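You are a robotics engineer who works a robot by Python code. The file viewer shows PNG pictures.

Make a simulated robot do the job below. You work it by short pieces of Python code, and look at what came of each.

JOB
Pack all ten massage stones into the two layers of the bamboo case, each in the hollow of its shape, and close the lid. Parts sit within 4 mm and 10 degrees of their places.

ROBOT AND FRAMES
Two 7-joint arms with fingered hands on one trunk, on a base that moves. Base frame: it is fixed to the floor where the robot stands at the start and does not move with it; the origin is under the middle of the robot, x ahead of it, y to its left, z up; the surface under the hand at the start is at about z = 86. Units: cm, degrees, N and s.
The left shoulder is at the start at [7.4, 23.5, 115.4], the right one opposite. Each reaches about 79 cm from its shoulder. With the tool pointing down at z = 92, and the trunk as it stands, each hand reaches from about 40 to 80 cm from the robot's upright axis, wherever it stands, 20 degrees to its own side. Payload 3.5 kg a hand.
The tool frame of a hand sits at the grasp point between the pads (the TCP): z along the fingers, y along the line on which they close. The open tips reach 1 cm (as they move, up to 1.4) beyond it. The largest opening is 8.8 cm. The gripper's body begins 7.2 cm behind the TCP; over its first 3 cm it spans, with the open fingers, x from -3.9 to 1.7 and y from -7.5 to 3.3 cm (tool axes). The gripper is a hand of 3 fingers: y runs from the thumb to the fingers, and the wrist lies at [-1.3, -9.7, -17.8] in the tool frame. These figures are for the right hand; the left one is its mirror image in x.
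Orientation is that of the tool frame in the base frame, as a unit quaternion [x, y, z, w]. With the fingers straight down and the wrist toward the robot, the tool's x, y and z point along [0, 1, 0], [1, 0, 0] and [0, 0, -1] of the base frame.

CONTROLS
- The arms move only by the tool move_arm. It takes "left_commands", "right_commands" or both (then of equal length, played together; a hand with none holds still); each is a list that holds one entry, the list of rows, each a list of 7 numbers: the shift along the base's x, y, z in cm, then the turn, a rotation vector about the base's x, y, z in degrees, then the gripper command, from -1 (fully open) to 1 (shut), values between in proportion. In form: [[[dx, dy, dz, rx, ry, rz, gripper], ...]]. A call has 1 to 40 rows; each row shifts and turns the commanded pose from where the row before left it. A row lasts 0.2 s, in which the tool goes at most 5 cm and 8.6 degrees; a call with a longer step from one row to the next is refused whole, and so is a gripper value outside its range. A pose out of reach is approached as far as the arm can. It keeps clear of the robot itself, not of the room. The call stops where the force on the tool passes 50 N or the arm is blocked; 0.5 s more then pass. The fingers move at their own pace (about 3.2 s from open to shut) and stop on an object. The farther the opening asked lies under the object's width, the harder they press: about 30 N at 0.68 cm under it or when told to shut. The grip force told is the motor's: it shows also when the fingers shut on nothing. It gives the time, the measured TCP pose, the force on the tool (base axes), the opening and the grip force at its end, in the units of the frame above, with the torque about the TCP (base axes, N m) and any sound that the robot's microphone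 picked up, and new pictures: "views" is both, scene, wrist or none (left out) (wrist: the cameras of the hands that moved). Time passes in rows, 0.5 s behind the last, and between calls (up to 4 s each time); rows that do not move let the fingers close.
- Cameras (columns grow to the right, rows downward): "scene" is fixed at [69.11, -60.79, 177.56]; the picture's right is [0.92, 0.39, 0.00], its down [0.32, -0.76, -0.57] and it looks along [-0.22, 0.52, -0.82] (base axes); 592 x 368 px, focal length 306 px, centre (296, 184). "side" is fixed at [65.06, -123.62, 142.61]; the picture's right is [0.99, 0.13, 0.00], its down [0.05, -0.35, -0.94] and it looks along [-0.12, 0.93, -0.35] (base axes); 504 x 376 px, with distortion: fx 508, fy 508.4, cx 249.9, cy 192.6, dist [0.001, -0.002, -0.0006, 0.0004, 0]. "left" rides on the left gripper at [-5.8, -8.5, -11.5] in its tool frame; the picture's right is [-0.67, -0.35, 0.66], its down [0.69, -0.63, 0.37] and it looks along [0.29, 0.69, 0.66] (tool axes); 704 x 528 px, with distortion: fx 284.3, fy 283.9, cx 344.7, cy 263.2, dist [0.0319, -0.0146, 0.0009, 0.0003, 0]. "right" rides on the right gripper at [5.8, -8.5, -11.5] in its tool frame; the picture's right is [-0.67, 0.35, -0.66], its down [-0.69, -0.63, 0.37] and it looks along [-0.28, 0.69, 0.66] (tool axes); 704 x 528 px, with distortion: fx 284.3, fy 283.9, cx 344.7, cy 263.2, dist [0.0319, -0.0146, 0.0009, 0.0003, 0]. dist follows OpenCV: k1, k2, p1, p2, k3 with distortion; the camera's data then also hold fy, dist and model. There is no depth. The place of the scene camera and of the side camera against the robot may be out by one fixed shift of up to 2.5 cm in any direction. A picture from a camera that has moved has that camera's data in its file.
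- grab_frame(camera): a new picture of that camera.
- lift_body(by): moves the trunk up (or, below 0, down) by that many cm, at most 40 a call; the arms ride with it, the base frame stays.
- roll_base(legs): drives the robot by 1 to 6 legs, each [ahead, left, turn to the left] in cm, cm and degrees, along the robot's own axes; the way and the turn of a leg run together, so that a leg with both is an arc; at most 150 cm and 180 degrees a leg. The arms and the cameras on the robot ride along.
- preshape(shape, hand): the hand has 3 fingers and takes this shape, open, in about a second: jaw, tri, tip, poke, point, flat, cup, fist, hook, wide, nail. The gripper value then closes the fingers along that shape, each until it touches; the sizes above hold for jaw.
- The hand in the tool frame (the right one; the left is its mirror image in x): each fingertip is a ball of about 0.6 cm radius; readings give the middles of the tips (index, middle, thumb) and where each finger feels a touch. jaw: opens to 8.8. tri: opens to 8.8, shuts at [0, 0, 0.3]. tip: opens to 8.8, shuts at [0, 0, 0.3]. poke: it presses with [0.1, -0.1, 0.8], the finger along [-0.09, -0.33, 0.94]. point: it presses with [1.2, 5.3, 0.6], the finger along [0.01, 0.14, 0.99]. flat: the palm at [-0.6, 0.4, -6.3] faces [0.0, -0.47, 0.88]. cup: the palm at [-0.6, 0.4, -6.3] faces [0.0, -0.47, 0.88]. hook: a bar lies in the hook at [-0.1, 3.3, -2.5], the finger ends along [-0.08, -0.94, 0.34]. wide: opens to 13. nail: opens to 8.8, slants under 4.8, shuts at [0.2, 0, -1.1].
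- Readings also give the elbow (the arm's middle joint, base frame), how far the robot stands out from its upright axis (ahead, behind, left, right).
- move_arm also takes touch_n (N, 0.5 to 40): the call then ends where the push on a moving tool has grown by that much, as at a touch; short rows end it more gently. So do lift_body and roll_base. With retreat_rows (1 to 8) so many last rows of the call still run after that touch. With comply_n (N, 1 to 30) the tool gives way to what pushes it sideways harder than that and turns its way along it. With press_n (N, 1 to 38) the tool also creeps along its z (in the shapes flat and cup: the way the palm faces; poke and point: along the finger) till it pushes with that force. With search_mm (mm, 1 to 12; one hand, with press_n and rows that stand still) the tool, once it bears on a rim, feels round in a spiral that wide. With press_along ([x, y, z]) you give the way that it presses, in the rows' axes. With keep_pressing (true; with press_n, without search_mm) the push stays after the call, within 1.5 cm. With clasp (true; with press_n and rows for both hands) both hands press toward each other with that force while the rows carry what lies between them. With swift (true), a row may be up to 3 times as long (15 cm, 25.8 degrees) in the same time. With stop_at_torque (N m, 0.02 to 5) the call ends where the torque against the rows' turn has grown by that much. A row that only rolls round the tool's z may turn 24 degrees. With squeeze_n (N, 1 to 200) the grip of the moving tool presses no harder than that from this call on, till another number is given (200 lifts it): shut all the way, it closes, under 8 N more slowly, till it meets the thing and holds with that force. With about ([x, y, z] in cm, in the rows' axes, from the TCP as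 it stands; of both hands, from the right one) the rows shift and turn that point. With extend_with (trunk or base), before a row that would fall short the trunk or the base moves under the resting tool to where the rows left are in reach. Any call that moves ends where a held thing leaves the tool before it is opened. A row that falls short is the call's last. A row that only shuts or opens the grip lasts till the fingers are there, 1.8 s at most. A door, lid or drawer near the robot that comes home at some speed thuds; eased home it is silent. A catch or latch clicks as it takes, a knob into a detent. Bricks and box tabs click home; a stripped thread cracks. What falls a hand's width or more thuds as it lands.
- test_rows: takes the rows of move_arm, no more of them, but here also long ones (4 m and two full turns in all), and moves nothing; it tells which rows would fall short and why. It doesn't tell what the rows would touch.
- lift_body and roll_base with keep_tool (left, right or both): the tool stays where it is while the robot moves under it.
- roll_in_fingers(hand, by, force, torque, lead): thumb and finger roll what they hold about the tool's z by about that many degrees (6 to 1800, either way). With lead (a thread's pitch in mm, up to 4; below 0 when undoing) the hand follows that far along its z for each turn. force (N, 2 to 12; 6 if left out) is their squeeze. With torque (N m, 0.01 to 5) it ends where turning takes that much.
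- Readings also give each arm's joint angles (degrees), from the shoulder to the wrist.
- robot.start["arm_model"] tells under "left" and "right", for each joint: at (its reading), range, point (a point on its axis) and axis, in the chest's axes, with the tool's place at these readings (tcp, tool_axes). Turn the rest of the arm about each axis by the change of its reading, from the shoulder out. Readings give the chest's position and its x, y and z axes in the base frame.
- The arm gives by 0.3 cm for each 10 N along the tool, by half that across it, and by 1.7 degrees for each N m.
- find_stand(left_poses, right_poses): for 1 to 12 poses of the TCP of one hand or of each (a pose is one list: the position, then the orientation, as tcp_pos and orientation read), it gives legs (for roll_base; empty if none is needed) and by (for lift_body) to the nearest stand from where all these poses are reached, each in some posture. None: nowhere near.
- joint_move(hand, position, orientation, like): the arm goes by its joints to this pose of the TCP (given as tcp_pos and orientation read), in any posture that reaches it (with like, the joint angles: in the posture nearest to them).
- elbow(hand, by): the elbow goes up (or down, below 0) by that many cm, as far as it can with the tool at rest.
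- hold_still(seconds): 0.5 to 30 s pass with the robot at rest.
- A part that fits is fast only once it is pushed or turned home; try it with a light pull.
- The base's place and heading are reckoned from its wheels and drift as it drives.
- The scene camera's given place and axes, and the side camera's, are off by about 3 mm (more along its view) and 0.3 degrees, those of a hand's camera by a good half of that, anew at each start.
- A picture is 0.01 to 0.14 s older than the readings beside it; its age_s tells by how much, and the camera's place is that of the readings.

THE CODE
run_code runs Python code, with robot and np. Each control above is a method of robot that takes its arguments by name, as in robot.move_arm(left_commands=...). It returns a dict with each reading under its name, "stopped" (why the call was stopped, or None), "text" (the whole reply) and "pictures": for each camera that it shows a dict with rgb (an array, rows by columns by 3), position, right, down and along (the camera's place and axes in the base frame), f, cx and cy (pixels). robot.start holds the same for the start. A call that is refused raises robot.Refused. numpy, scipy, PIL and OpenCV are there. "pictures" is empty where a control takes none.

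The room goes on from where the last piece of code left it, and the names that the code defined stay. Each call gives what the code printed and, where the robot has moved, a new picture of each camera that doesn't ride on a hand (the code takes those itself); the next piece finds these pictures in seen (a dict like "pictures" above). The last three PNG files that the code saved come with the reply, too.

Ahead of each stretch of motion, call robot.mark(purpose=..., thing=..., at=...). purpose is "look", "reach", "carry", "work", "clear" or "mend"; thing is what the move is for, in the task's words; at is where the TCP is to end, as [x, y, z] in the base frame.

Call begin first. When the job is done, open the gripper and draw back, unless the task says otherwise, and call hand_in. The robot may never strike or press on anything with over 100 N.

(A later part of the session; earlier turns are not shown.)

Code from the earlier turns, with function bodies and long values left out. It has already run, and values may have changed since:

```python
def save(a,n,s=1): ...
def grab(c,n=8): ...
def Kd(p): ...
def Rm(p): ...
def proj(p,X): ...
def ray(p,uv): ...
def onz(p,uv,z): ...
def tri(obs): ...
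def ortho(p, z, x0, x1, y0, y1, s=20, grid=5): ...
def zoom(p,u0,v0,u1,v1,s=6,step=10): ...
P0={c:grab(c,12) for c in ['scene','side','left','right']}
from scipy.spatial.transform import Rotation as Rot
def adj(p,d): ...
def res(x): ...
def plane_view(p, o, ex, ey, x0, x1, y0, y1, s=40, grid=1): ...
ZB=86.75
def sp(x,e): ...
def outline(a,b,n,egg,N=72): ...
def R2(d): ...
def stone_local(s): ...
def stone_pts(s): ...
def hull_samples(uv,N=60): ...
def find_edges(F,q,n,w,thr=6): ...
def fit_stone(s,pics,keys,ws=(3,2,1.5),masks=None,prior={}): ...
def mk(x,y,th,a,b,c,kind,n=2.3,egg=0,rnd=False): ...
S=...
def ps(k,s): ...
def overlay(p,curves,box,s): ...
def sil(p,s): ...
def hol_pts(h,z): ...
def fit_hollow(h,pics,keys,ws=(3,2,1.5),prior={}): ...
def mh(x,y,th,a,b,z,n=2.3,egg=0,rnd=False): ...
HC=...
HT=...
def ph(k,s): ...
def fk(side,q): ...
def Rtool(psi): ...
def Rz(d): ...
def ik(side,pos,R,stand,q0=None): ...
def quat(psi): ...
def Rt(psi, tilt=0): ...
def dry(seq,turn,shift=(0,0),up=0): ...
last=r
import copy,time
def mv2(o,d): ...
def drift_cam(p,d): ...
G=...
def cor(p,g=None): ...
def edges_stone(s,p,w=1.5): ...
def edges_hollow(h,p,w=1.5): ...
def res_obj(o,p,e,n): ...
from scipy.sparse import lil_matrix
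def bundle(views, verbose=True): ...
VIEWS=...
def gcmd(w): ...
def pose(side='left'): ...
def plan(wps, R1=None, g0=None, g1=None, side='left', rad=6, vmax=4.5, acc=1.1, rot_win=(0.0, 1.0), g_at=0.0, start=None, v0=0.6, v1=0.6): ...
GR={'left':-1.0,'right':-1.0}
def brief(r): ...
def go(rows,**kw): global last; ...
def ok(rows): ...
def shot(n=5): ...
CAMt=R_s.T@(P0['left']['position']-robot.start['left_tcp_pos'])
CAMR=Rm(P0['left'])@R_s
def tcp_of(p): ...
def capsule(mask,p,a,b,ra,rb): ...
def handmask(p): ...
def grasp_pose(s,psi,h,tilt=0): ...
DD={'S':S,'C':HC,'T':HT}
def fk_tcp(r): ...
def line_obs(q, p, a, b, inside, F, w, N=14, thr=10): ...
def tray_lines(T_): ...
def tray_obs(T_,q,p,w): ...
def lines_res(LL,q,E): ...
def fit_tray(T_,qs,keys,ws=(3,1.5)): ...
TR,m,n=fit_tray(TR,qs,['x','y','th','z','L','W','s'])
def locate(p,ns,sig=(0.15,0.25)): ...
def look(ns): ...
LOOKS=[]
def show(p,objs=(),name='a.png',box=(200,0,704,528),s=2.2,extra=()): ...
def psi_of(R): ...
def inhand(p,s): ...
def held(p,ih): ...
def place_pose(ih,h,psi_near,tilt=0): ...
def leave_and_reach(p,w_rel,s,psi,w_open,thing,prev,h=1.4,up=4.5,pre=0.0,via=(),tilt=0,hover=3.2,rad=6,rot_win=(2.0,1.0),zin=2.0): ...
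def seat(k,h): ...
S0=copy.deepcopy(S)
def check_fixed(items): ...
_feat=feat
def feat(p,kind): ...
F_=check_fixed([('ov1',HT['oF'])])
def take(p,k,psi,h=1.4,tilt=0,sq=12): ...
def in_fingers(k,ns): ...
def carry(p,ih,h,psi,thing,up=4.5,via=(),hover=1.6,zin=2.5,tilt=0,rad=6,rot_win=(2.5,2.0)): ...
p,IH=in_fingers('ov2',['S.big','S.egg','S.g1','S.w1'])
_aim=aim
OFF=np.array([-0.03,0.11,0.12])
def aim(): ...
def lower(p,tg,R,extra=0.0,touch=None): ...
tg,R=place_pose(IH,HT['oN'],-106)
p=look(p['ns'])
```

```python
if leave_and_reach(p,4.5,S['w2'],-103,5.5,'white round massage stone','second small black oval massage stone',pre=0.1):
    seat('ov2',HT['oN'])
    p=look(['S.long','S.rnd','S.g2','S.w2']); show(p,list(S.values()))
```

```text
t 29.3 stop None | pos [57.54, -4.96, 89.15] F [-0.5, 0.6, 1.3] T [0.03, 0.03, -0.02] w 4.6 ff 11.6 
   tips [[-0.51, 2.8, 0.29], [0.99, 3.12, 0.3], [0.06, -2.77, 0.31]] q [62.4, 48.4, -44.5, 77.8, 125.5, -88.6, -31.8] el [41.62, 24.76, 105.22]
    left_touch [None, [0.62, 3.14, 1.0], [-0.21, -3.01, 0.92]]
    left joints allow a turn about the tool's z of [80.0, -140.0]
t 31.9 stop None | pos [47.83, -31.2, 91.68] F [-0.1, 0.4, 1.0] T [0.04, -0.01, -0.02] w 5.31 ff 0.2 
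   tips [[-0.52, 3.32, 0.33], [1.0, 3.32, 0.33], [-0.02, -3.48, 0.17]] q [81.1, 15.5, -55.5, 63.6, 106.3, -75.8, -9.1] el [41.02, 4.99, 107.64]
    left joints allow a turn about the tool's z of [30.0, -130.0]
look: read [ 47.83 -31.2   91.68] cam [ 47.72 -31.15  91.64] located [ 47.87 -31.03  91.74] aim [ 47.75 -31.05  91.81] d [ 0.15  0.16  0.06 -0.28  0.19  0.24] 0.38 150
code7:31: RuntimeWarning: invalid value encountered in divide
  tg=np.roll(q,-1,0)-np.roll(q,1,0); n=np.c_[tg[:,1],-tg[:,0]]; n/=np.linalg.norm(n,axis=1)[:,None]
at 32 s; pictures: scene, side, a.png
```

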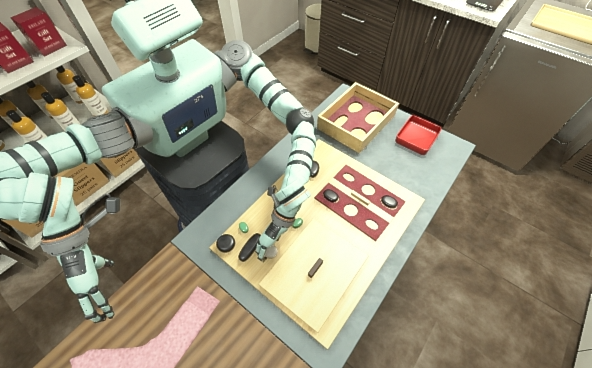

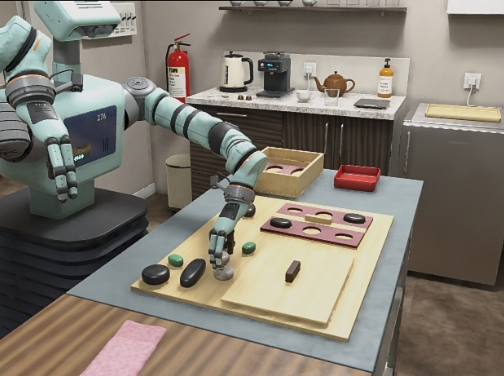

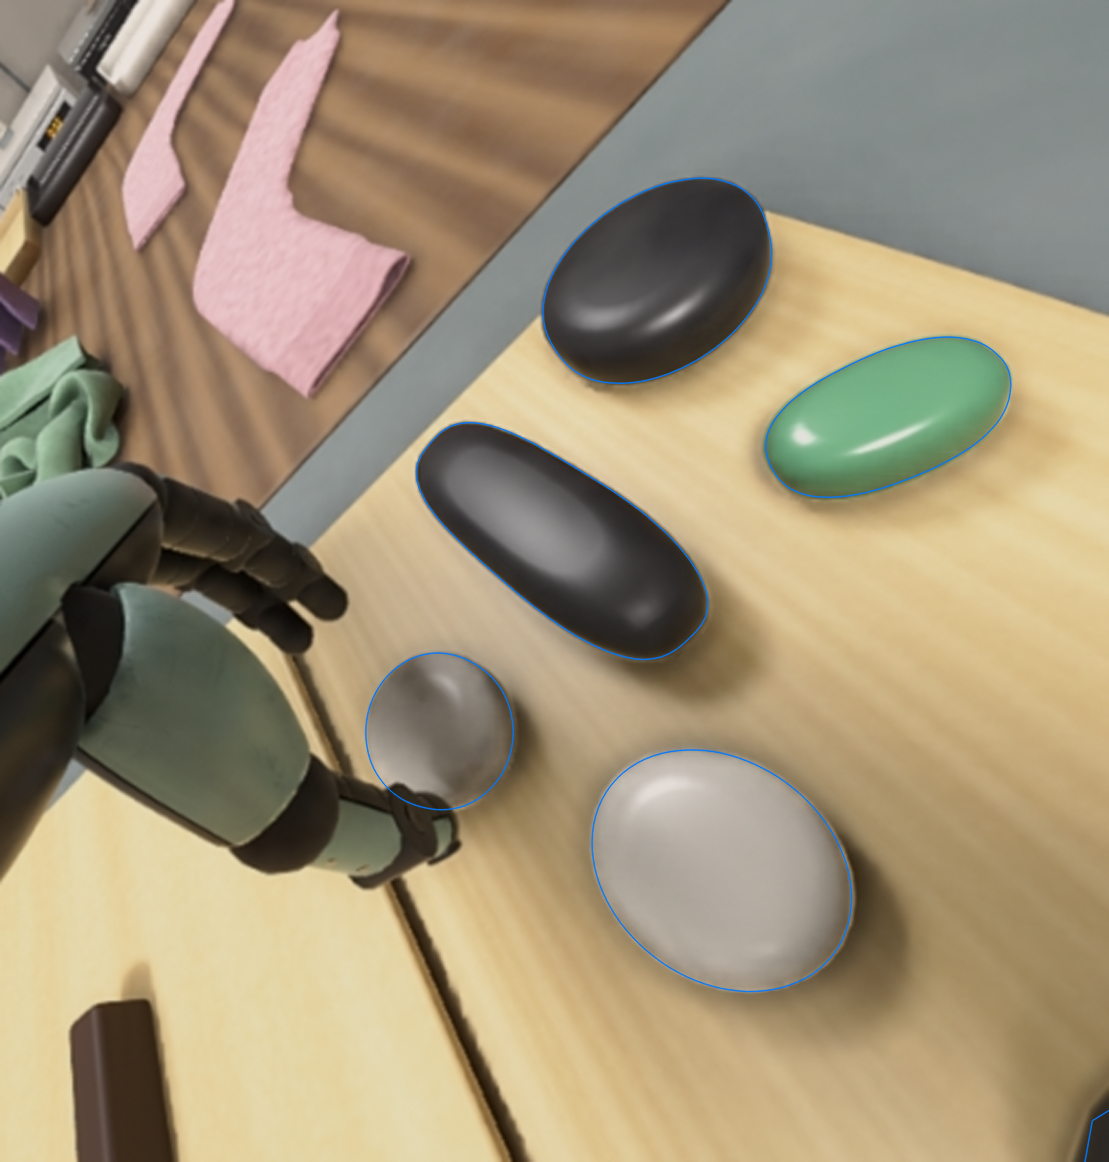

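```python
import warnings; warnings.filterwarnings('ignore')
F_=check_fixed([('ov1',HT['oF']),('ov2',HT['oN'])])
VIEWS.append((p,['S.long','S.rnd','S.g2','S.w2','S.w1']))
VIEWS.append((LOOKS[1],['T.gF','T.wR','T.wL']))
def bundle(views,verbose=True):
    obs=[]; v0={}
    for i,(p,ns) in enumerate(views):
        q=cor(p)
        if p['name'] in('left','right'): v0[i]=locate(p,ns)[0]; q=adj(q,v0[i])
        for nme in ns:
            o=DD[nme[0]][nme[2:]]; E=(edges_stone if nme[0]=='S' else edges_hollow)(o,q,1.5)
            if E: obs.append((i,nme)+E)
    par={}
    def P_(key,v):
        if key not in par: par[key]=(len(par),v)
        return par[key][0]
    gi={c:[P_((c,j),G[c][j]) for j in range(len(G[c]))] for c in G}
    vi={i:[P_(('v',i,j),v0[i][j]) for j in range(6)] for i in v0}
    oi={}
    for nme in sorted({o[1] for o in obs}):
        o=DD[nme[0]][nme[2:]]; typ=nme[:3] if nme[0]=='T' else nme.rstrip('12'); d={}
        for k in ['x','y']: d[k]=P_((nme,k),o[k])
        if not o['round']: d['th']=P_((nme if nme[0]=='S' else nme[0],'th'),o['th'])
        for k in ['a']+([] if o['round'] else ['b','n'])+(['egg'] if 'egg' in nme else [])+(['c','m'] if nme[0]=='S' else []): d[k]=P_((typ,k,'t'),o[k])
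        if o['round']: d['b']=d['a']
        if nme[0]=='S': d['z0']=P_('z0',o.get('z0',ZB))
        else: d['z']=P_((nme[0],'z'),o['z']); d['d']=P_((nme[0],'d'),o['d'])
        oi[nme]=d
    x0=np.array([v for _,v in par.values()],float)
    def get(x,nme):
        o=dict(DD[nme[0]][nme[2:]]); o.update({k:x[j] for k,j in oi[nme].items()}); return o
    pri=[(j,0.17) for c in('left','right') for j in gi[c]]+[(j,1.5) for c in('scene','side') for j in gi[c][:3]]+[(j,0.3) for c in('scene','side') for j in gi[c][3:]]+[(j,0.1) for v in vi.values() for j in v[:3]]+[(j,0.13) for v in vi.values() for j in v[3:]]
    def f(x):
        g={c:x[gi[c]] for c in gi}; Q=[cor(p,g) for p,_ in views]
        for i in vi: Q[i]=adj(Q[i],x[vi[i]])
        Ob={n_:get(x,n_) for n_ in oi}; PT={n_:stone_pts(o) for n_,o in Ob.items() if n_[0]=='S'}
        r=np.concatenate([((proj(Q[i],PT[n_])@n.T).max(0)-(e*n).sum(1)) if n_[0]=='S' else res_obj(Ob[n_],Q[i],e,n) for i,n_,e,n in obs])
        r=np.sign(r)*np.sqrt(2*0.09*(np.sqrt(1+r*r/0.09)-1))
        return np.r_[r/0.8,[x[j]/s for j,s in pri]]
    x=x0.copy()
    N=sum(len(o[2]) for o in obs); J=lil_matrix((N+len(pri),len(x0))); a=0
    for i,n_,e,n in obs:
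        for j in gi[views[i][0]['name']]+gi['drift']+vi.get(i,[])+list(oi[n_].values()): J[a:a+len(e),j]=1
        a+=len(e)
    for k,(j,_) in enumerate(pri): J[N+k,j]=1
    from scipy.optimize._numdiff import approx_derivative,group_columns
    J=J.tocsc(); grp=group_columns(J)
    for it in range(6):
        r=f(x); Jd=approx_derivative(f,x,method='2-point',abs_step=1e-3,sparsity=(J,grp),f0=r).toarray()
        x=x-0.8*np.linalg.solve(Jd.T@Jd+1e-2*np.eye(len(x)),Jd.T@r)
    for c in G: G[c]=x[gi[c]]
    for n_ in oi: DD[n_[0]][n_[2:]]=get(x,n_)
    if verbose:
        print('med',np.median(np.abs(f(x)[:N]))*0.8,(f(x0)**2).sum(),(f(x)**2).sum())
        for c in G: print(c,G[c])
        print('mount in tool',CAMR.T@G['left'][:3])
        for i in vi: print('view',i,x[vi[i]])
        for n_ in oi: (ps if n_[0]=='S' else ph)(n_,{k:v for k,v in DD[n_[0]][n_[2:]].items() if k not in('rms','ne')})
for k in('ov1','ov2'): S[k]=dict(S0[k])
bundle(VIEWS); S0=copy.deepcopy(S)
seat('ov1',HT['oF']); seat('ov2',HT['oN'])
cen=np.mean([[h['x'],h['y']] for h in HT.values()],0); TR.update(x=cen[0],y=cen[1])
qs=[adj(cor(v[0]),locate(*v)[0]) for v in VIEWS[2:] if any(n[0]=='T' for n in v[1])]
TR,m,n=fit_tray(TR,qs,['th','z','L','W','s']); print({k:round(v,2) for k,v in TR.items()},m,n)
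F_=check_fixed([])
```

```text
tray now [-0.01 -0.    0.16]
ov1 dx dy dz dth [ 0.03  0.3  -0.22  3.93] 0.2 117
ov2 dx dy dz dth [-0.07 -0.06 -0.08  0.44] 0.2 115
med 0.13418752838412834 648.710619396197 543.6279215529939
left [ 0.06  0.16  0.13 -0.05  0.13  0.21]
right [-0.08  0.19  0.    0.12  0.07  0.05]
scene [ 0.2  -0.31 -1.25 -0.24 -0.02  0.33]
side [ 0.6  -0.59 -1.02 -0.09 -0.05  0.15]
drift [0.04 0.19 0.32]
mount in tool [ 0.11 -0.03  0.18]
view 2 [-0.    0.    0.08 -0.05  0.03 -0.09]
view 3 [-0.   -0.    0.02 -0.02 -0.03  0.01]
view 4 [ 0.06  0.01 -0.03  0.01 -0.08  0.01]
view 5 [ 0.    0.06 -0.04  0.07  0.03  0.01]
view 6 [ 0.08  0.   -0.07  0.11  0.03 -0.06]
view 7 [ 0.09 -0.02  0.13  0.01  0.07 -0.04]
view 8 [ 0.02  0.06 -0.01  0.1   0.08 -0.03]
view 9 [-0.04  0.14  0.02  0.02  0.02  0.03]
view 10 [ 0.06  0.08  0.04 -0.01  0.05  0.17]
view 11 [ 0.11  0.06  0.08  0.07 -0.07  0.01]
C.big x=60.69 y=38.89 th=-106.00 a=4.52 b=3.05 z=87.51 d=0.81 n=2.47 egg=0.00
C.egg x=51.61 y=41.46 th=-106.00 a=3.76 b=2.66 z=87.51 d=0.81 n=2.00 egg=0.21
C.long x=48.37 y=30.30 th=-106.00 a=5.12 b=1.95 z=87.51 d=0.81 n=2.80 egg=0.00
C.rnd x=57.47 y=27.69 th=0.55 a=3.04 b=3.04 z=87.51 d=0.81 n=2.00 egg=0.00
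S.big x=44.24 y=-14.99 th=-68.62 a=4.32 b=2.84 c=1.34 n=2.55 egg=0.00 m=4.87 z0=86.57
S.egg x=47.69 y=3.26 th=-64.45 a=3.59 b=2.46 c=1.44 n=2.01 egg=0.21 m=3.27 z0=86.57
S.g1 x=51.45 y=-18.86 th=64.28 a=1.97 b=1.26 c=1.15 n=2.33 egg=0.00 m=3.03 z0=86.57
S.g2 x=36.29 y=-27.18 th=-33.95 a=1.97 b=1.26 c=1.15 n=2.33 egg=0.00 m=3.03 z0=86.57
S.long x=41.53 y=-32.29 th=82.76 a=4.96 b=1.78 c=1.43 n=2.79 egg=0.00 m=3.23 z0=86.57
S.ov1 x=48.11 y=13.16 th=-18.49 a=2.75 b=1.97 c=1.10 n=2.35 egg=0.00 m=3.64 z0=86.57
S.ov2 x=44.91 y=-5.11 th=53.64 a=2.75 b=1.97 c=1.10 n=2.35 egg=0.00 m=3.64 z0=86.57
S.rnd x=34.04 y=-34.23 th=0.55 a=2.87 b=2.87 c=1.41 n=2.00 egg=0.00 m=3.36 z0=86.57
S.w1 x=45.79 y=-24.47 th=0.55 a=2.13 b=2.13 c=1.16 n=2.00 egg=0.00 m=2.76 z0=86.57
S.w2 x=47.80 y=-31.03 th=0.55 a=2.13 b=2.13 c=1.16 n=2.00 egg=0.00 m=2.76 z0=86.57
T.gF x=73.50 y=-9.47 th=-16.88 a=2.17 b=1.46 z=87.71 d=0.62 n=2.27 egg=0.00
T.gN x=60.78 y=5.39 th=-16.88 a=2.17 b=1.46 z=87.71 d=0.62 n=2.27 egg=0.00
T.oF x=76.53 y=0.70 th=-16.88 a=2.98 b=2.16 z=87.71 d=0.62 n=2.27 egg=0.00
T.oN x=57.76 y=-4.78 th=-16.88 a=2.98 b=2.16 z=87.71 d=0.62 n=2.27 egg=0.00
T.wL x=68.65 y=3.05 th=-16.60 a=2.31 b=2.31 z=87.71 d=0.62 n=2.00 egg=0.00
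T.wR x=65.63 y=-7.12 th=-16.60 a=2.31 b=2.31 z=87.71 d=0.62 n=2.00 egg=0.00
{'x': np.float64(67.14), 'y': np.float64(-2.04), 'th': -16.62, 'z': 87.75, 'L': 12.34, 'W': 9.32, 's': 1.3} 0.10127856472555619 740
tray now [ 0.06 -0.02  0.16]
at 32 s; pictures: none, as the robot has not moved
```

```python
dz=0.26
for k in S: S[k]['z0']+=dz; S0[k]['z0']+=dz
for HH in(HC,HT):
    for k in HH: HH[k]['z']+=dz
TR['z']+=dz
for c in('left','right'): G[c][:3]+=Rm(P0[c])@[0,0,dz]
for c in('scene','side'): G[c][2]+=dz
S['big'].update(c=1.42,m=3.3,a=4.34,b=2.86)
for h in HT.values(): h['th']=-16.7
offs=[]
for i,q in enumerate(LOOKS):
    if i==4: continue
    d,m,n=locate(q,q['ns']); t,R_=tcp_of(q); tl=q['position']+d[:3]-Rot.from_rotvec(d[3:],degrees=True).as_matrix()@R_@CAMt
    a=q['aim']-(OFF if i>=7 else 0); print(i,round(psi_of(R_)),tl-a,tl-q['tcp'],m); offs.append(tl-a)
OFF=np.median(offs,0); print(OFF)
p=look(['S.long','S.rnd','S.g2','S.w2'])
take(p,'w2',-103,h=1.5)
p,IH=in_fingers('w2',['S.long','S.rnd','S.g2'])
show(p,[held(p,IH)],'b.png',box=(280,220,460,420),s=4)
if None not in last.get('left_touch',[None]) and 3.2<last['left_gripper_width']<4.4:
    if carry(p,IH,HT['wL'],-88,'white round massage stone',up=5.5,zin=3.2):
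        p=look(['tray','S.big','S.egg','T.gN','T.wR','T.gF']); ps('held',held(p,IH)); show(p,[held(p,IH)]+list(HT.values())+[S['egg'],S['big'],S['ov2'],S['ov1']])
```

```text
0 -18 [-0.03  0.1   0.07] [-0.17  0.29  0.11] 0.13
1 -18 [0.12 0.12 0.03] [0.11 0.06 0.07] 0.13
2 -17 [ 0.21 -0.05  0.09] [ 0.05  0.07 -0.02] 0.12
3 -17 [0.15 0.01 0.31] [0.09 0.13 0.15] 0.11
5 -37 [-0.01  0.12 -0.  ] [-0.03  0.1   0.  ] 0.36
6 -106 [0.02 0.23 0.12] [ 0.06  0.19 -0.05] 0.14
7 -107 [0.08 0.25 0.18] [0.01 0.2  0.02] 0.13
8 -103 [ 0.02  0.08 -0.02] [-0.03  0.12 -0.01] 0.19
[0.05 0.11 0.08]
look: read [ 47.83 -31.2   91.68] cam [ 47.72 -31.15  91.64] located [ 47.8  -31.08  91.67] aim [ 47.83 -31.05  91.77] d [0.08 0.07 0.04 0.01 0.1  0.13] 0.2 152
t 34.7 stop None | pos [47.73, -31.17, 88.6] F [0.6, -0.2, -0.1] T [0.01, -0.02, -0.03] w 3.66 ff 8.4 
   tips [[-0.52, 2.43, 0.3], [0.91, 2.43, 0.23], [0.04, -2.57, 0.17]] q [78.1, 14.3, -56.3, 62.7, 103.0, -72.8, -11.9] el [40.72, 5.08, 105.4]
    left_touch [[-0.37, 2.08, 0.33], [0.81, 1.99, 0.28], [-0.07, -2.04, 0.21]]
    left joints allow a turn about the tool's z of [30.0, -130.0]
look: read [ 47.73 -31.17  88.6 ] cam [ 47.74 -31.16  88.61] located [ 47.7  -31.04  88.55] aim [ 47.68 -31.03  88.64] d [-0.    0.08 -0.02  0.17  0.21  0.02] 0.23 124
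moved [-0.03 -0.03] 15 0.19 in hand [0.07 0.   0.56] 103.6
t 38.5 stop None | pos [68.54, 2.91, 90.64] F [-0.4, 0.1, -0.2] T [0.02, 0.0, -0.01] w 3.47 ff 11.7 
   tips [[-0.45, 2.36, 0.48], [1.03, 2.32, 0.26], [-0.02, -2.61, 0.28]] q [67.6, 48.0, -39.7, 51.4, 125.3, -90.5, -36.8] el [42.3, 23.72, 107.72]
    left_touch [[-0.47, 2.0, 0.22], [0.87, 1.83, 0.31], [0.0, -2.18, 0.34]]
    left joints allow a turn about the tool's z of [20.0, -160.0]
target [68.58  3.05 89.06]
look: read [68.54  2.91 90.64] cam [68.57  3.04 90.63] located [68.55  3.16 90.66] aim [68.57  3.03 90.71] d [-0.05  0.12  0.02  0.   -0.16 -0.03] 0.15 144
held x=68.62 y=3.16 th=15.58 a=2.13 b=2.13 c=1.16 n=2.00 egg=0.00 m=2.76 z0=88.94 rms=0.19 ne=15.00
at 39 s; pictures: scene, side, b.png, a.png
```

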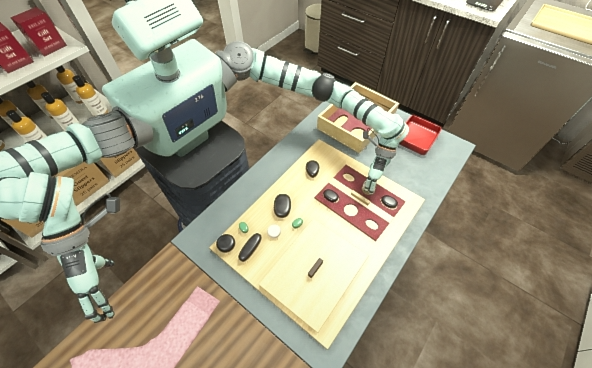

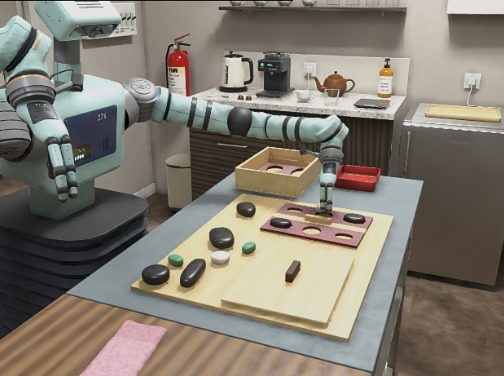

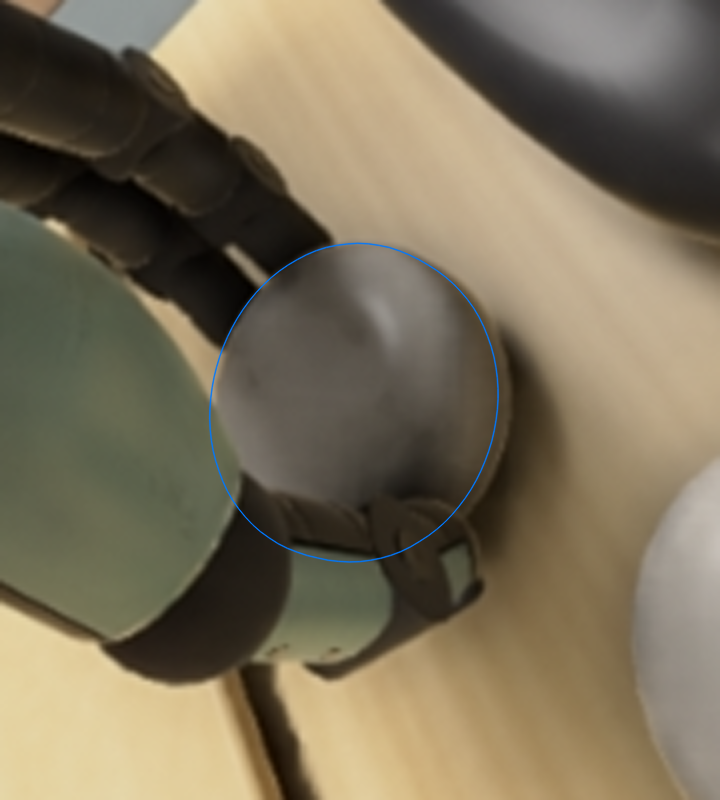

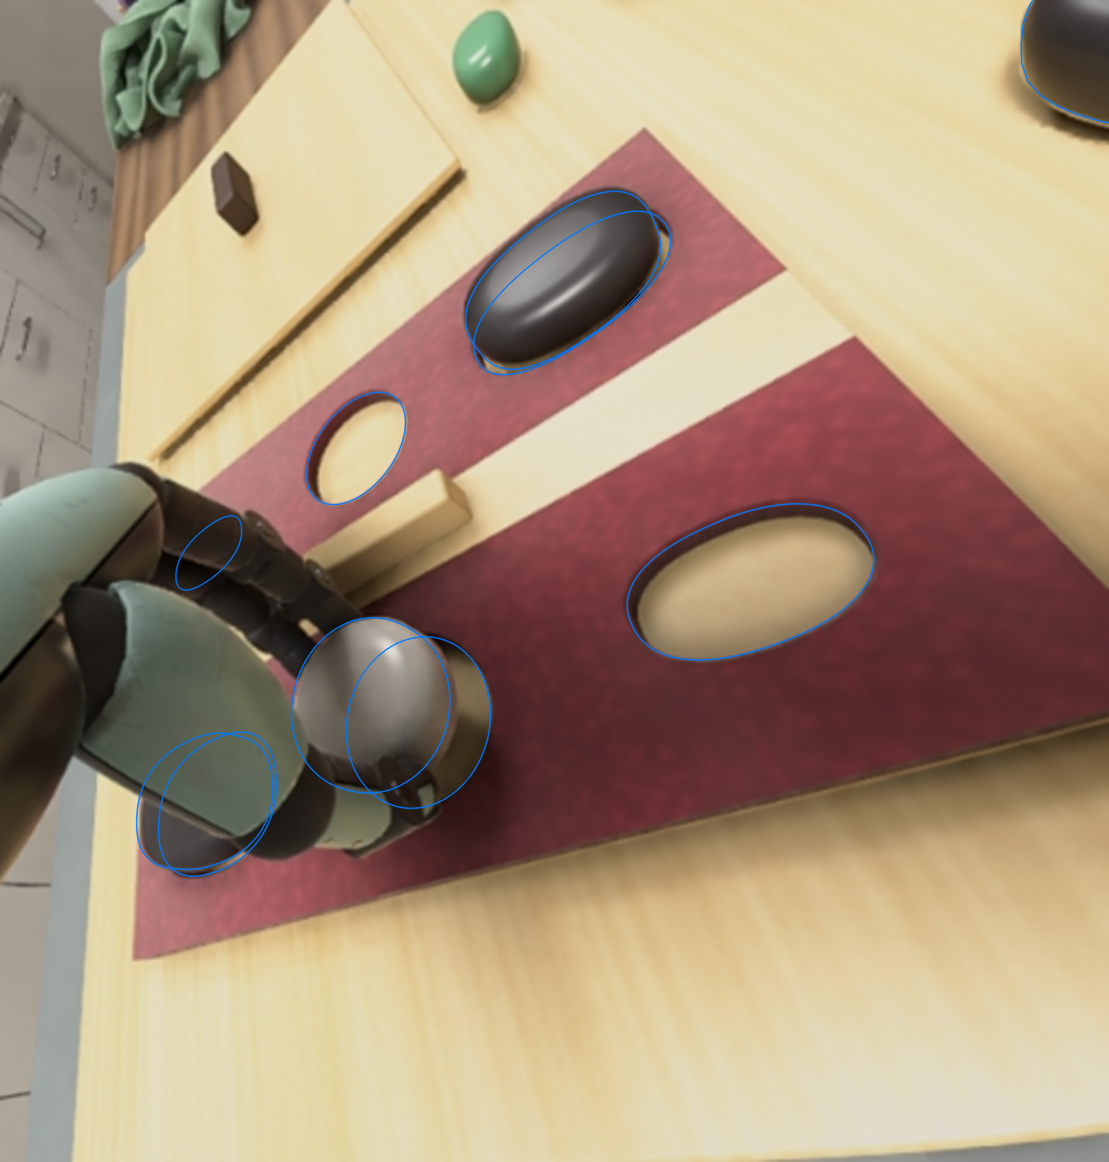

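```python
IH['c'][:2]=[0.0,-0.04]
def set_in(p,ih,h,psi,zmin,tilt=0):
    tg,R=place_pose(ih,h,psi,tilt); tg[2]=max(tg[2],zmin)
    r=lower(p,tg,R,touch=6)
    p=look(p['ns']); s=held(p,ih); e=np.array([s['x']-h['x'],s['y']-h['y'],s['z0']-h['z']+h['d']]); print('error',e,0 if h['round'] else round((s['th']-h['th']+90)%180-90,1))
    good=r['stopped'] is None and np.linalg.norm(e[:2])<0.2 and e[2]<0.4 and np.linalg.norm(r['left_mean force'])<4
    return p,good
p,good=set_in(p,IH,HT['wL'],-88,89.25)
show(p,[held(p,IH),HT['wL']],'b.png',box=(280,220,460,420),s=4)
if good and leave_and_reach(p,4.7,S['g2'],S['g2']['th']-90,3.8,'green massage stone','white round massage stone',up=5.5):
    seat('w2',HT['wL'])
    p=look(['S.long','S.rnd','S.g2']); show(p,list(S.values())); F_=check_fixed([('w2',HT['wL'])])
```

```text
t 39.9 stop None | pos [68.62, 2.74, 89.19] F [-0.7, 0.1, -1.1] T [0.01, 0.0, 0.01] w 3.47 ff 12.3 
   tips [[-0.45, 2.36, 0.48], [1.03, 2.32, 0.26], [-0.02, -2.61, 0.28]] q [67.0, 46.8, -39.6, 49.7, 124.4, -89.5, -38.6] el [42.6, 23.08, 107.09]
    left_mean force [-0.16, -0.64, -0.72]
    left_touch [[-0.55, 2.0, 0.29], [0.8, 1.88, 0.27], [0.06, -2.3, 0.29]]
    right_mean force [0.35, 0.24, 0.15]
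    left joints allow a turn about the tool's z of [10.0, -180.0]
look: read [68.62  2.74 89.19] cam [68.61  2.91 89.32] located [68.65  3.04 89.33] aim [68.68  2.89 89.31] d [ 0.03  0.14  0.   -0.03 -0.05 -0.03] 0.12 152
error [-0.01  0.03  0.27] 0
t 41.2 stop None | pos [68.61, 2.74, 89.22] F [0.3, -0.2, -0.6] T [0.0, -0.02, 0.02] w 4.71 ff 0.0 
   tips [[-0.54, 3.0, 0.4], [0.98, 3.07, 0.39], [0.03, -3.09, 0.18]] q [67.0, 46.8, -39.6, 49.7, 124.4, -89.5, -38.6] el [42.6, 23.08, 107.09]
    left_mean force [-0.09, 0.12, -0.43]
    right_mean force [-0.03, 0.03, -0.03]
    left joints allow a turn about the tool's z of [10.0, -180.0]
t 45.4 stop None | pos [36.18, -27.16, 91.73] F [0.1, 0.2, -0.7] T [0.02, 0.03, -0.05] w 3.67 ff 0.0 
   tips [[-0.43, 2.52, 0.35], [0.93, 2.49, 0.28], [-0.05, -2.51, 0.2]] q [76.0, 20.8, -58.4, 89.2, 111.4, -81.8, -8.0] el [41.96, 8.58, 105.35]
    left joints allow a turn about the tool's z of [80.0, -130.0]
look: read [ 36.18 -27.16  91.73] cam [ 36.29 -27.21  91.75] located [ 36.23 -27.04  91.69] aim [ 36.23 -27.06  91.69] d [-0.1   0.17 -0.06 -0.01 -0.34 -0.15] 0.12 68
tray now [ 0.06 -0.02  0.17]
w2 dx dy dz dth [ 0.07  0.68 -0.42  0.  ] 0.22 100
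at 45 s; pictures: scene, side, b.png, a.png
```

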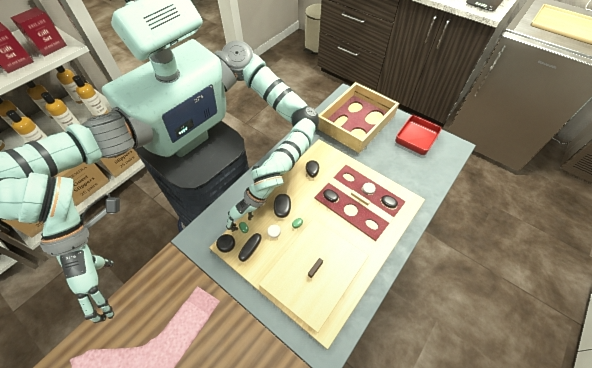

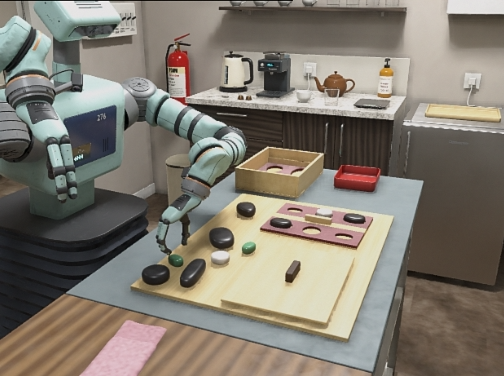

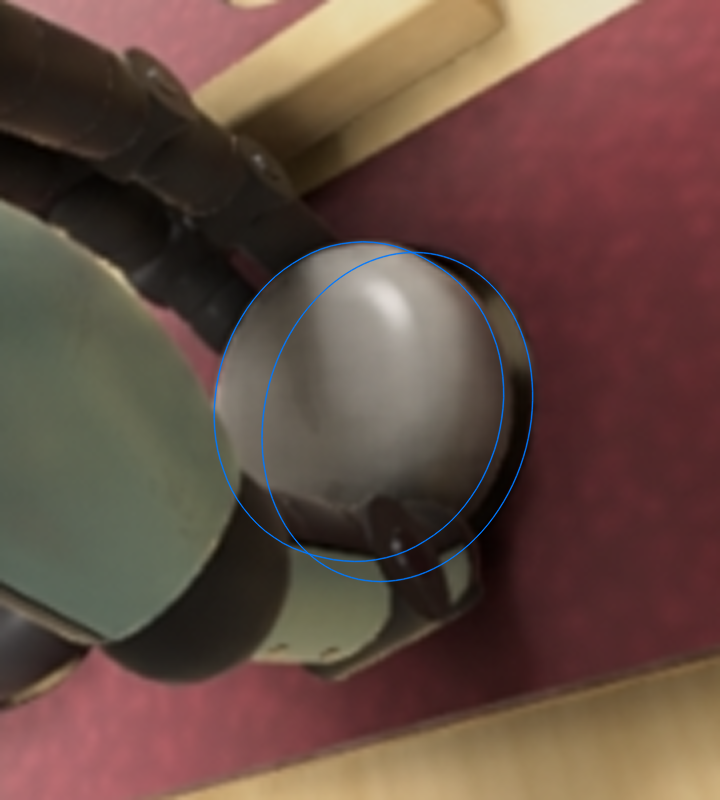

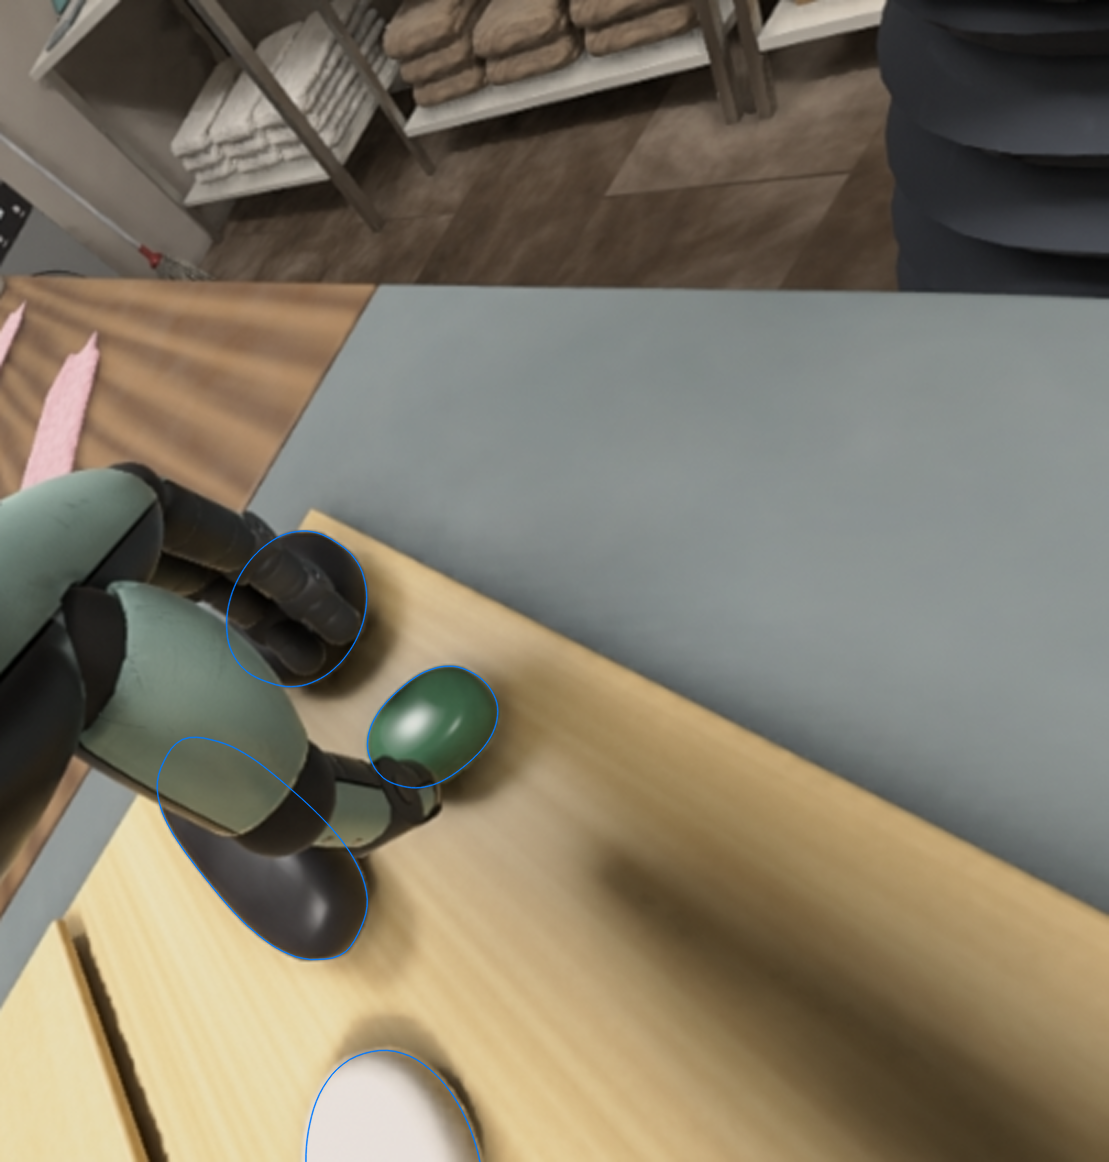

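```python
take(p,'g2',S['g2']['th']-90,h=1.45)
p,IH=in_fingers('g2',['S.long','S.rnd','S.w1'])
show(p,[held(p,IH)],'b.png',box=(280,220,460,420),s=4)
if None not in last.get('left_touch',[None]) and 1.6<last['left_gripper_width']<2.8:
    if carry(p,IH,HT['gN'],-106,'green massage stone',up=6.5,zin=3.5):
        p=look(['tray','S.big','S.egg','S.g1','T.wR','T.gF']); ps('held',held(p,IH)); show(p,[held(p,IH)]+list(HT.values())+[S['egg'],S['big'],S['ov2'],S['ov1'],S['w2']])
```

```text
t 47.9 stop None | pos [36.34, -27.34, 88.48] F [0.1, -0.3, 0.6] T [0.02, 0.01, -0.01] w 2.01 ff 12.2 
   tips [[-0.52, 1.57, 0.44], [0.81, 1.59, 0.36], [-0.06, -1.73, 0.13]] q [72.3, 19.7, -59.4, 88.0, 107.3, -79.2, -11.5] el [40.95, 8.76, 103.24]
    left_touch [[-0.5, 1.23, 0.28], [0.77, 1.23, 0.32], [-0.04, -1.17, 0.21]]
    left joints allow a turn about the tool's z of [90.0, -120.0]
look: read [ 36.34 -27.34  88.48] cam [ 36.37 -27.16  88.61] located [ 36.26 -27.14  88.57] aim [ 36.27 -27.16  88.6 ] d [-0.19  0.03 -0.05 -0.04 -0.32  0.05] 0.24 36
moved [0.04 0.06 0.1 ] 25 0.21 in hand [ 0.05 -0.06  0.59] 90.0
t 51.7 stop None | pos [60.84, 5.13, 90.51] F [0.4, 0.0, -1.0] T [0.0, 0.01, 0.04] w 1.99 ff 11.9 
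   tips [[-0.52, 1.57, 0.44], [0.81, 1.59, 0.36], [0.04, -1.7, 0.28]] q [59.9, 57.9, -41.1, 71.8, 137.3, -97.7, -41.1] el [40.32, 29.48, 107.25]
    left_touch [[-0.44, 1.15, 0.37], [0.82, 1.1, 0.35], [-0.13, -1.29, 0.29]]
    left joints allow a turn about the tool's z of [50.0, -160.0]
target [60.72  5.34 89.08]
look: read [60.84  5.13 90.51] cam [60.64  5.43 90.5 ] located [60.61  5.51 90.59] aim [60.72  5.37 90.7 ] d [-0.09  0.08  0.07 -0.04 -0.19  0.13] 0.2 147
held x=60.67 y=5.55 th=-16.80 a=1.97 b=1.26 c=1.15 n=2.33 egg=0.00 m=3.03 z0=88.85 rms=0.21 ne=25.00
at 52 s; pictures: scene, side, b.png, a.png
```

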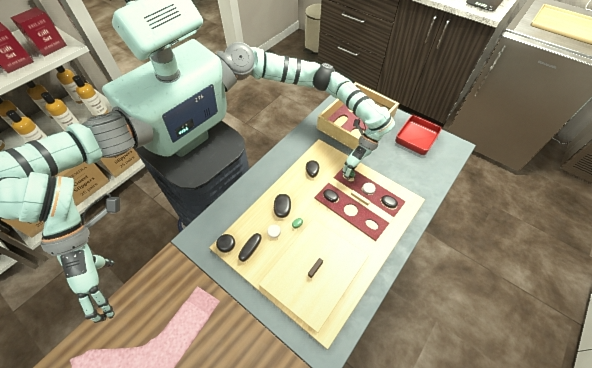

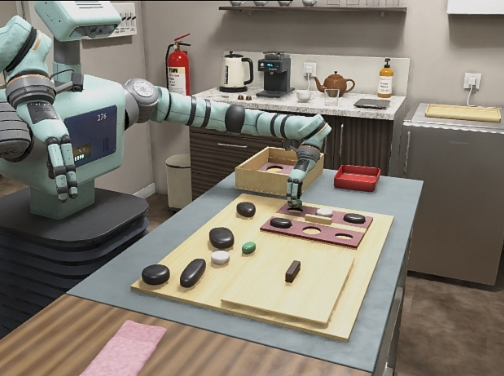

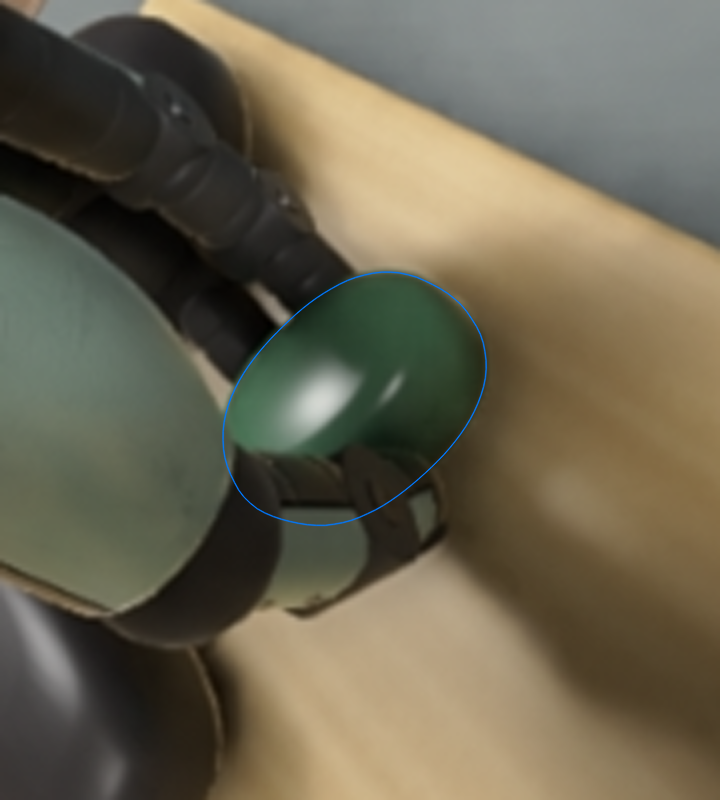

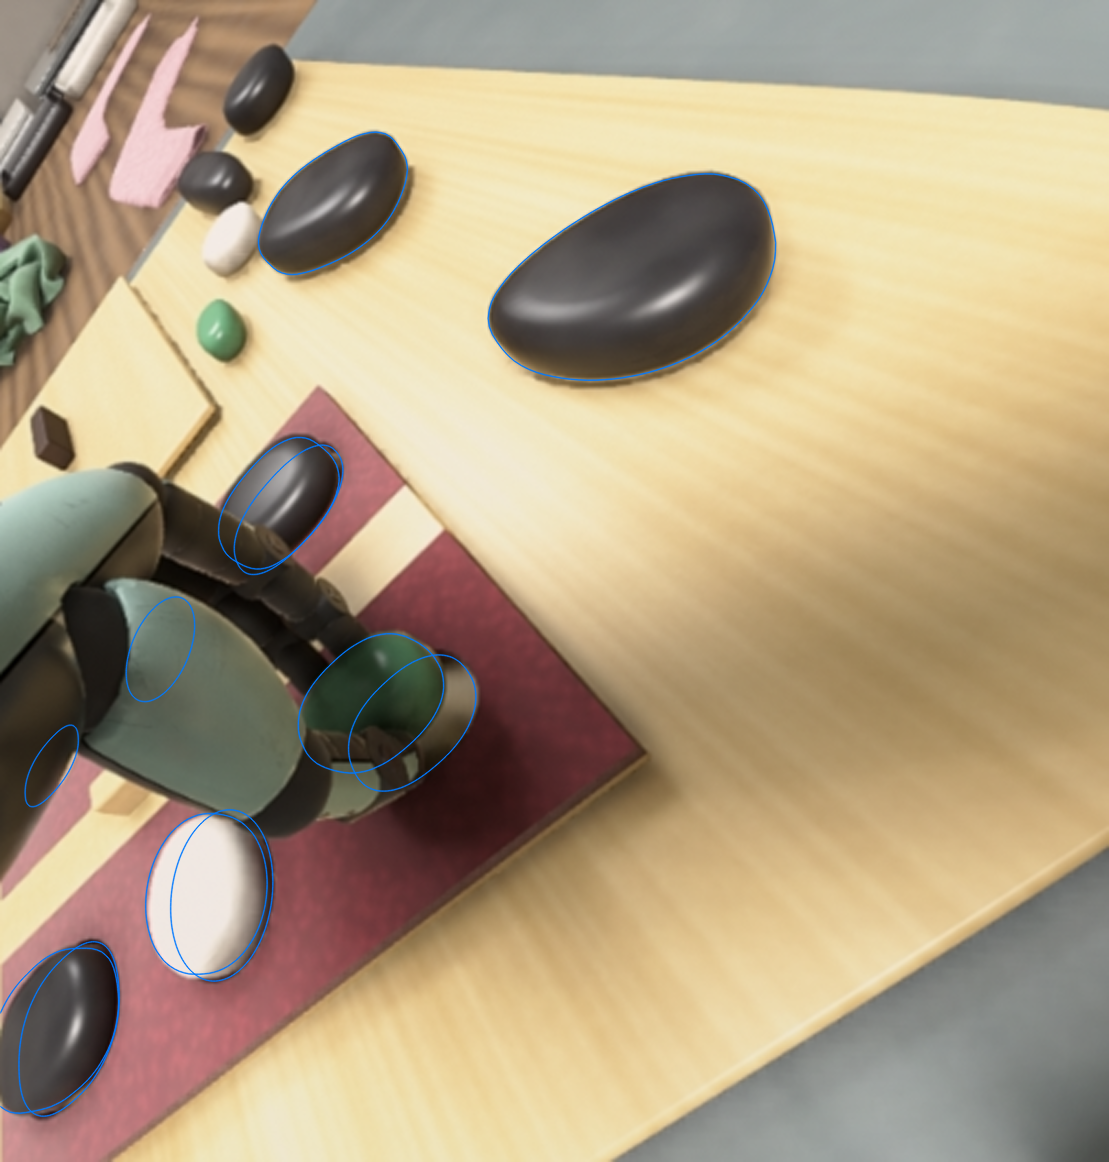

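```python
p,good=set_in(p,IH,HT['gN'],-106,89.22)
show(p,[held(p,IH),HT['gN']],'b.png',box=(280,220,460,420),s=4)
if good and leave_and_reach(p,3.1,S['g1'],S['g1']['th']-180,4.7,'second green massage stone','green massage stone',up=5.5):
    seat('g2',HT['gN'])
    p=look(['S.long','S.rnd','S.g1','S.big']); show(p,list(S.values()))
```

```text
t 53.1 stop None | pos [60.83, 5.02, 89.27] F [-0.3, 0.0, 0.0] T [-0.01, 0.05, 0.01] w 2.03 ff 11.5 
   tips [[-0.52, 1.51, 0.32], [0.89, 1.4, 0.28], [-0.01, -1.79, 0.21]] q [58.6, 56.9, -40.7, 71.5, 135.5, -96.0, -42.9] el [39.78, 29.48, 106.61]
    left_mean force [-0.22, -0.07, -0.67]
    left_touch [[-0.48, 1.13, 0.34], [0.78, 1.09, 0.41], [-0.12, -1.43, 0.37]]
    right_mean force [-0.13, 0.08, -0.05]
    left joints allow a turn about the tool's z of [60.0, -160.0]
look: read [60.83  5.02 89.27] cam [60.72  5.12 89.23] located [60.38  5.19 89.06] aim [60.81  5.16 89.3 ] d [-0.48  0.14 -0.26 -0.48 -0.15  0.61] 0.43 137
error [-0.34 -0.15 -0.02] 0.4
at 53 s; pictures: scene, side, b.png
```

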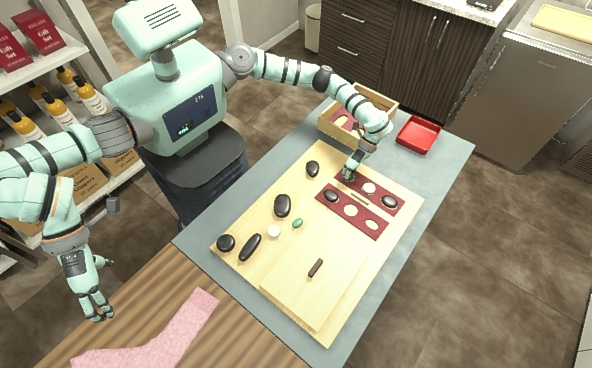

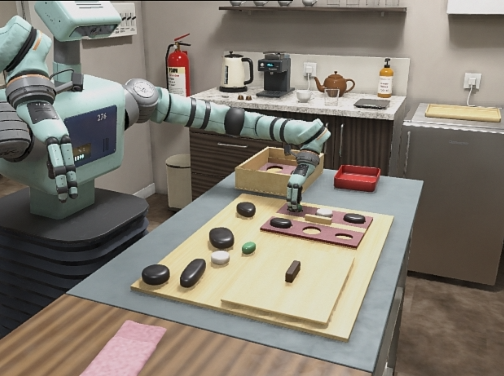

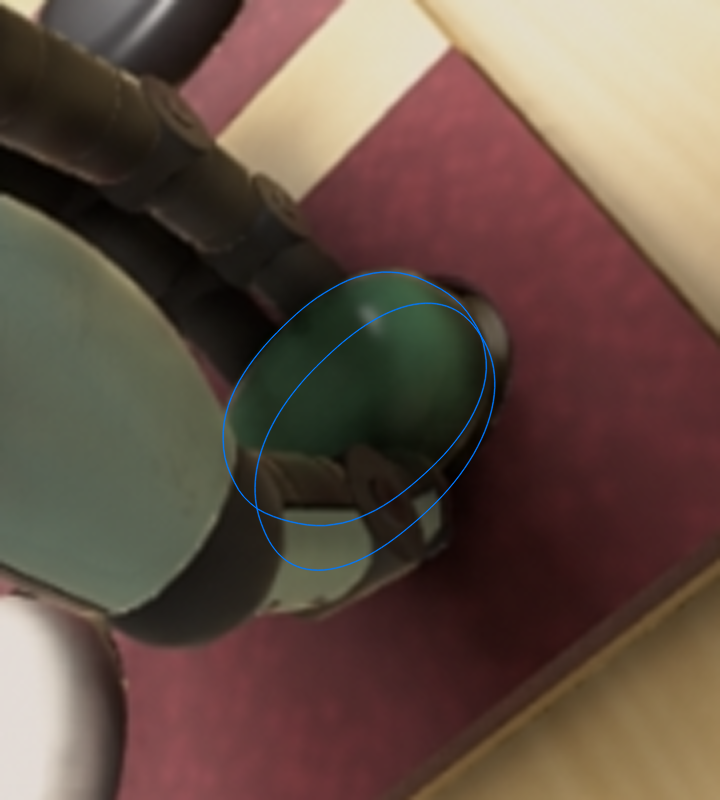

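```python
def relook(p,ns):
    d,m,n=locate(p,ns); t,R=tcp_of(p); dR=Rot.from_rotvec(d[3:],degrees=True).as_matrix(); p['q']=adj(cor(p),d)
    p['Rl']=dR@R; p['tl']=p['position']+d[:3]-p['Rl']@CAMt; p['ns']=list(ns); print('located',p['tl'],d,m,n); return p
def segs(LL): return [np.r_[np.linspace(l[0],l[1],12),np.linspace(l[1],l[0],12)] for l in LL]
a=show(p,[held(p,IH)]+list(HT.values())+[S['egg'],S['big']],None,box=(220,40,600,480),s=2,extra=segs(tray_lines(TR)))
relook(p,['S.big','S.egg','S.g1','S.rnd'])
b=show(p,[held(p,IH)]+list(HT.values())+[S['egg'],S['big']],None,box=(220,40,600,480),s=2,extra=segs(tray_lines(TR)))
save(np.hstack([a,b]),'a.png'); F_=check_fixed([])
```

```text
located [60.64  5.25 89.26] [-0.11  0.16  0.   -0.11 -0.07  0.05] 0.33 153
tray now [ 0.05 -0.01  0.19]
at 53 s; pictures: a.png
```

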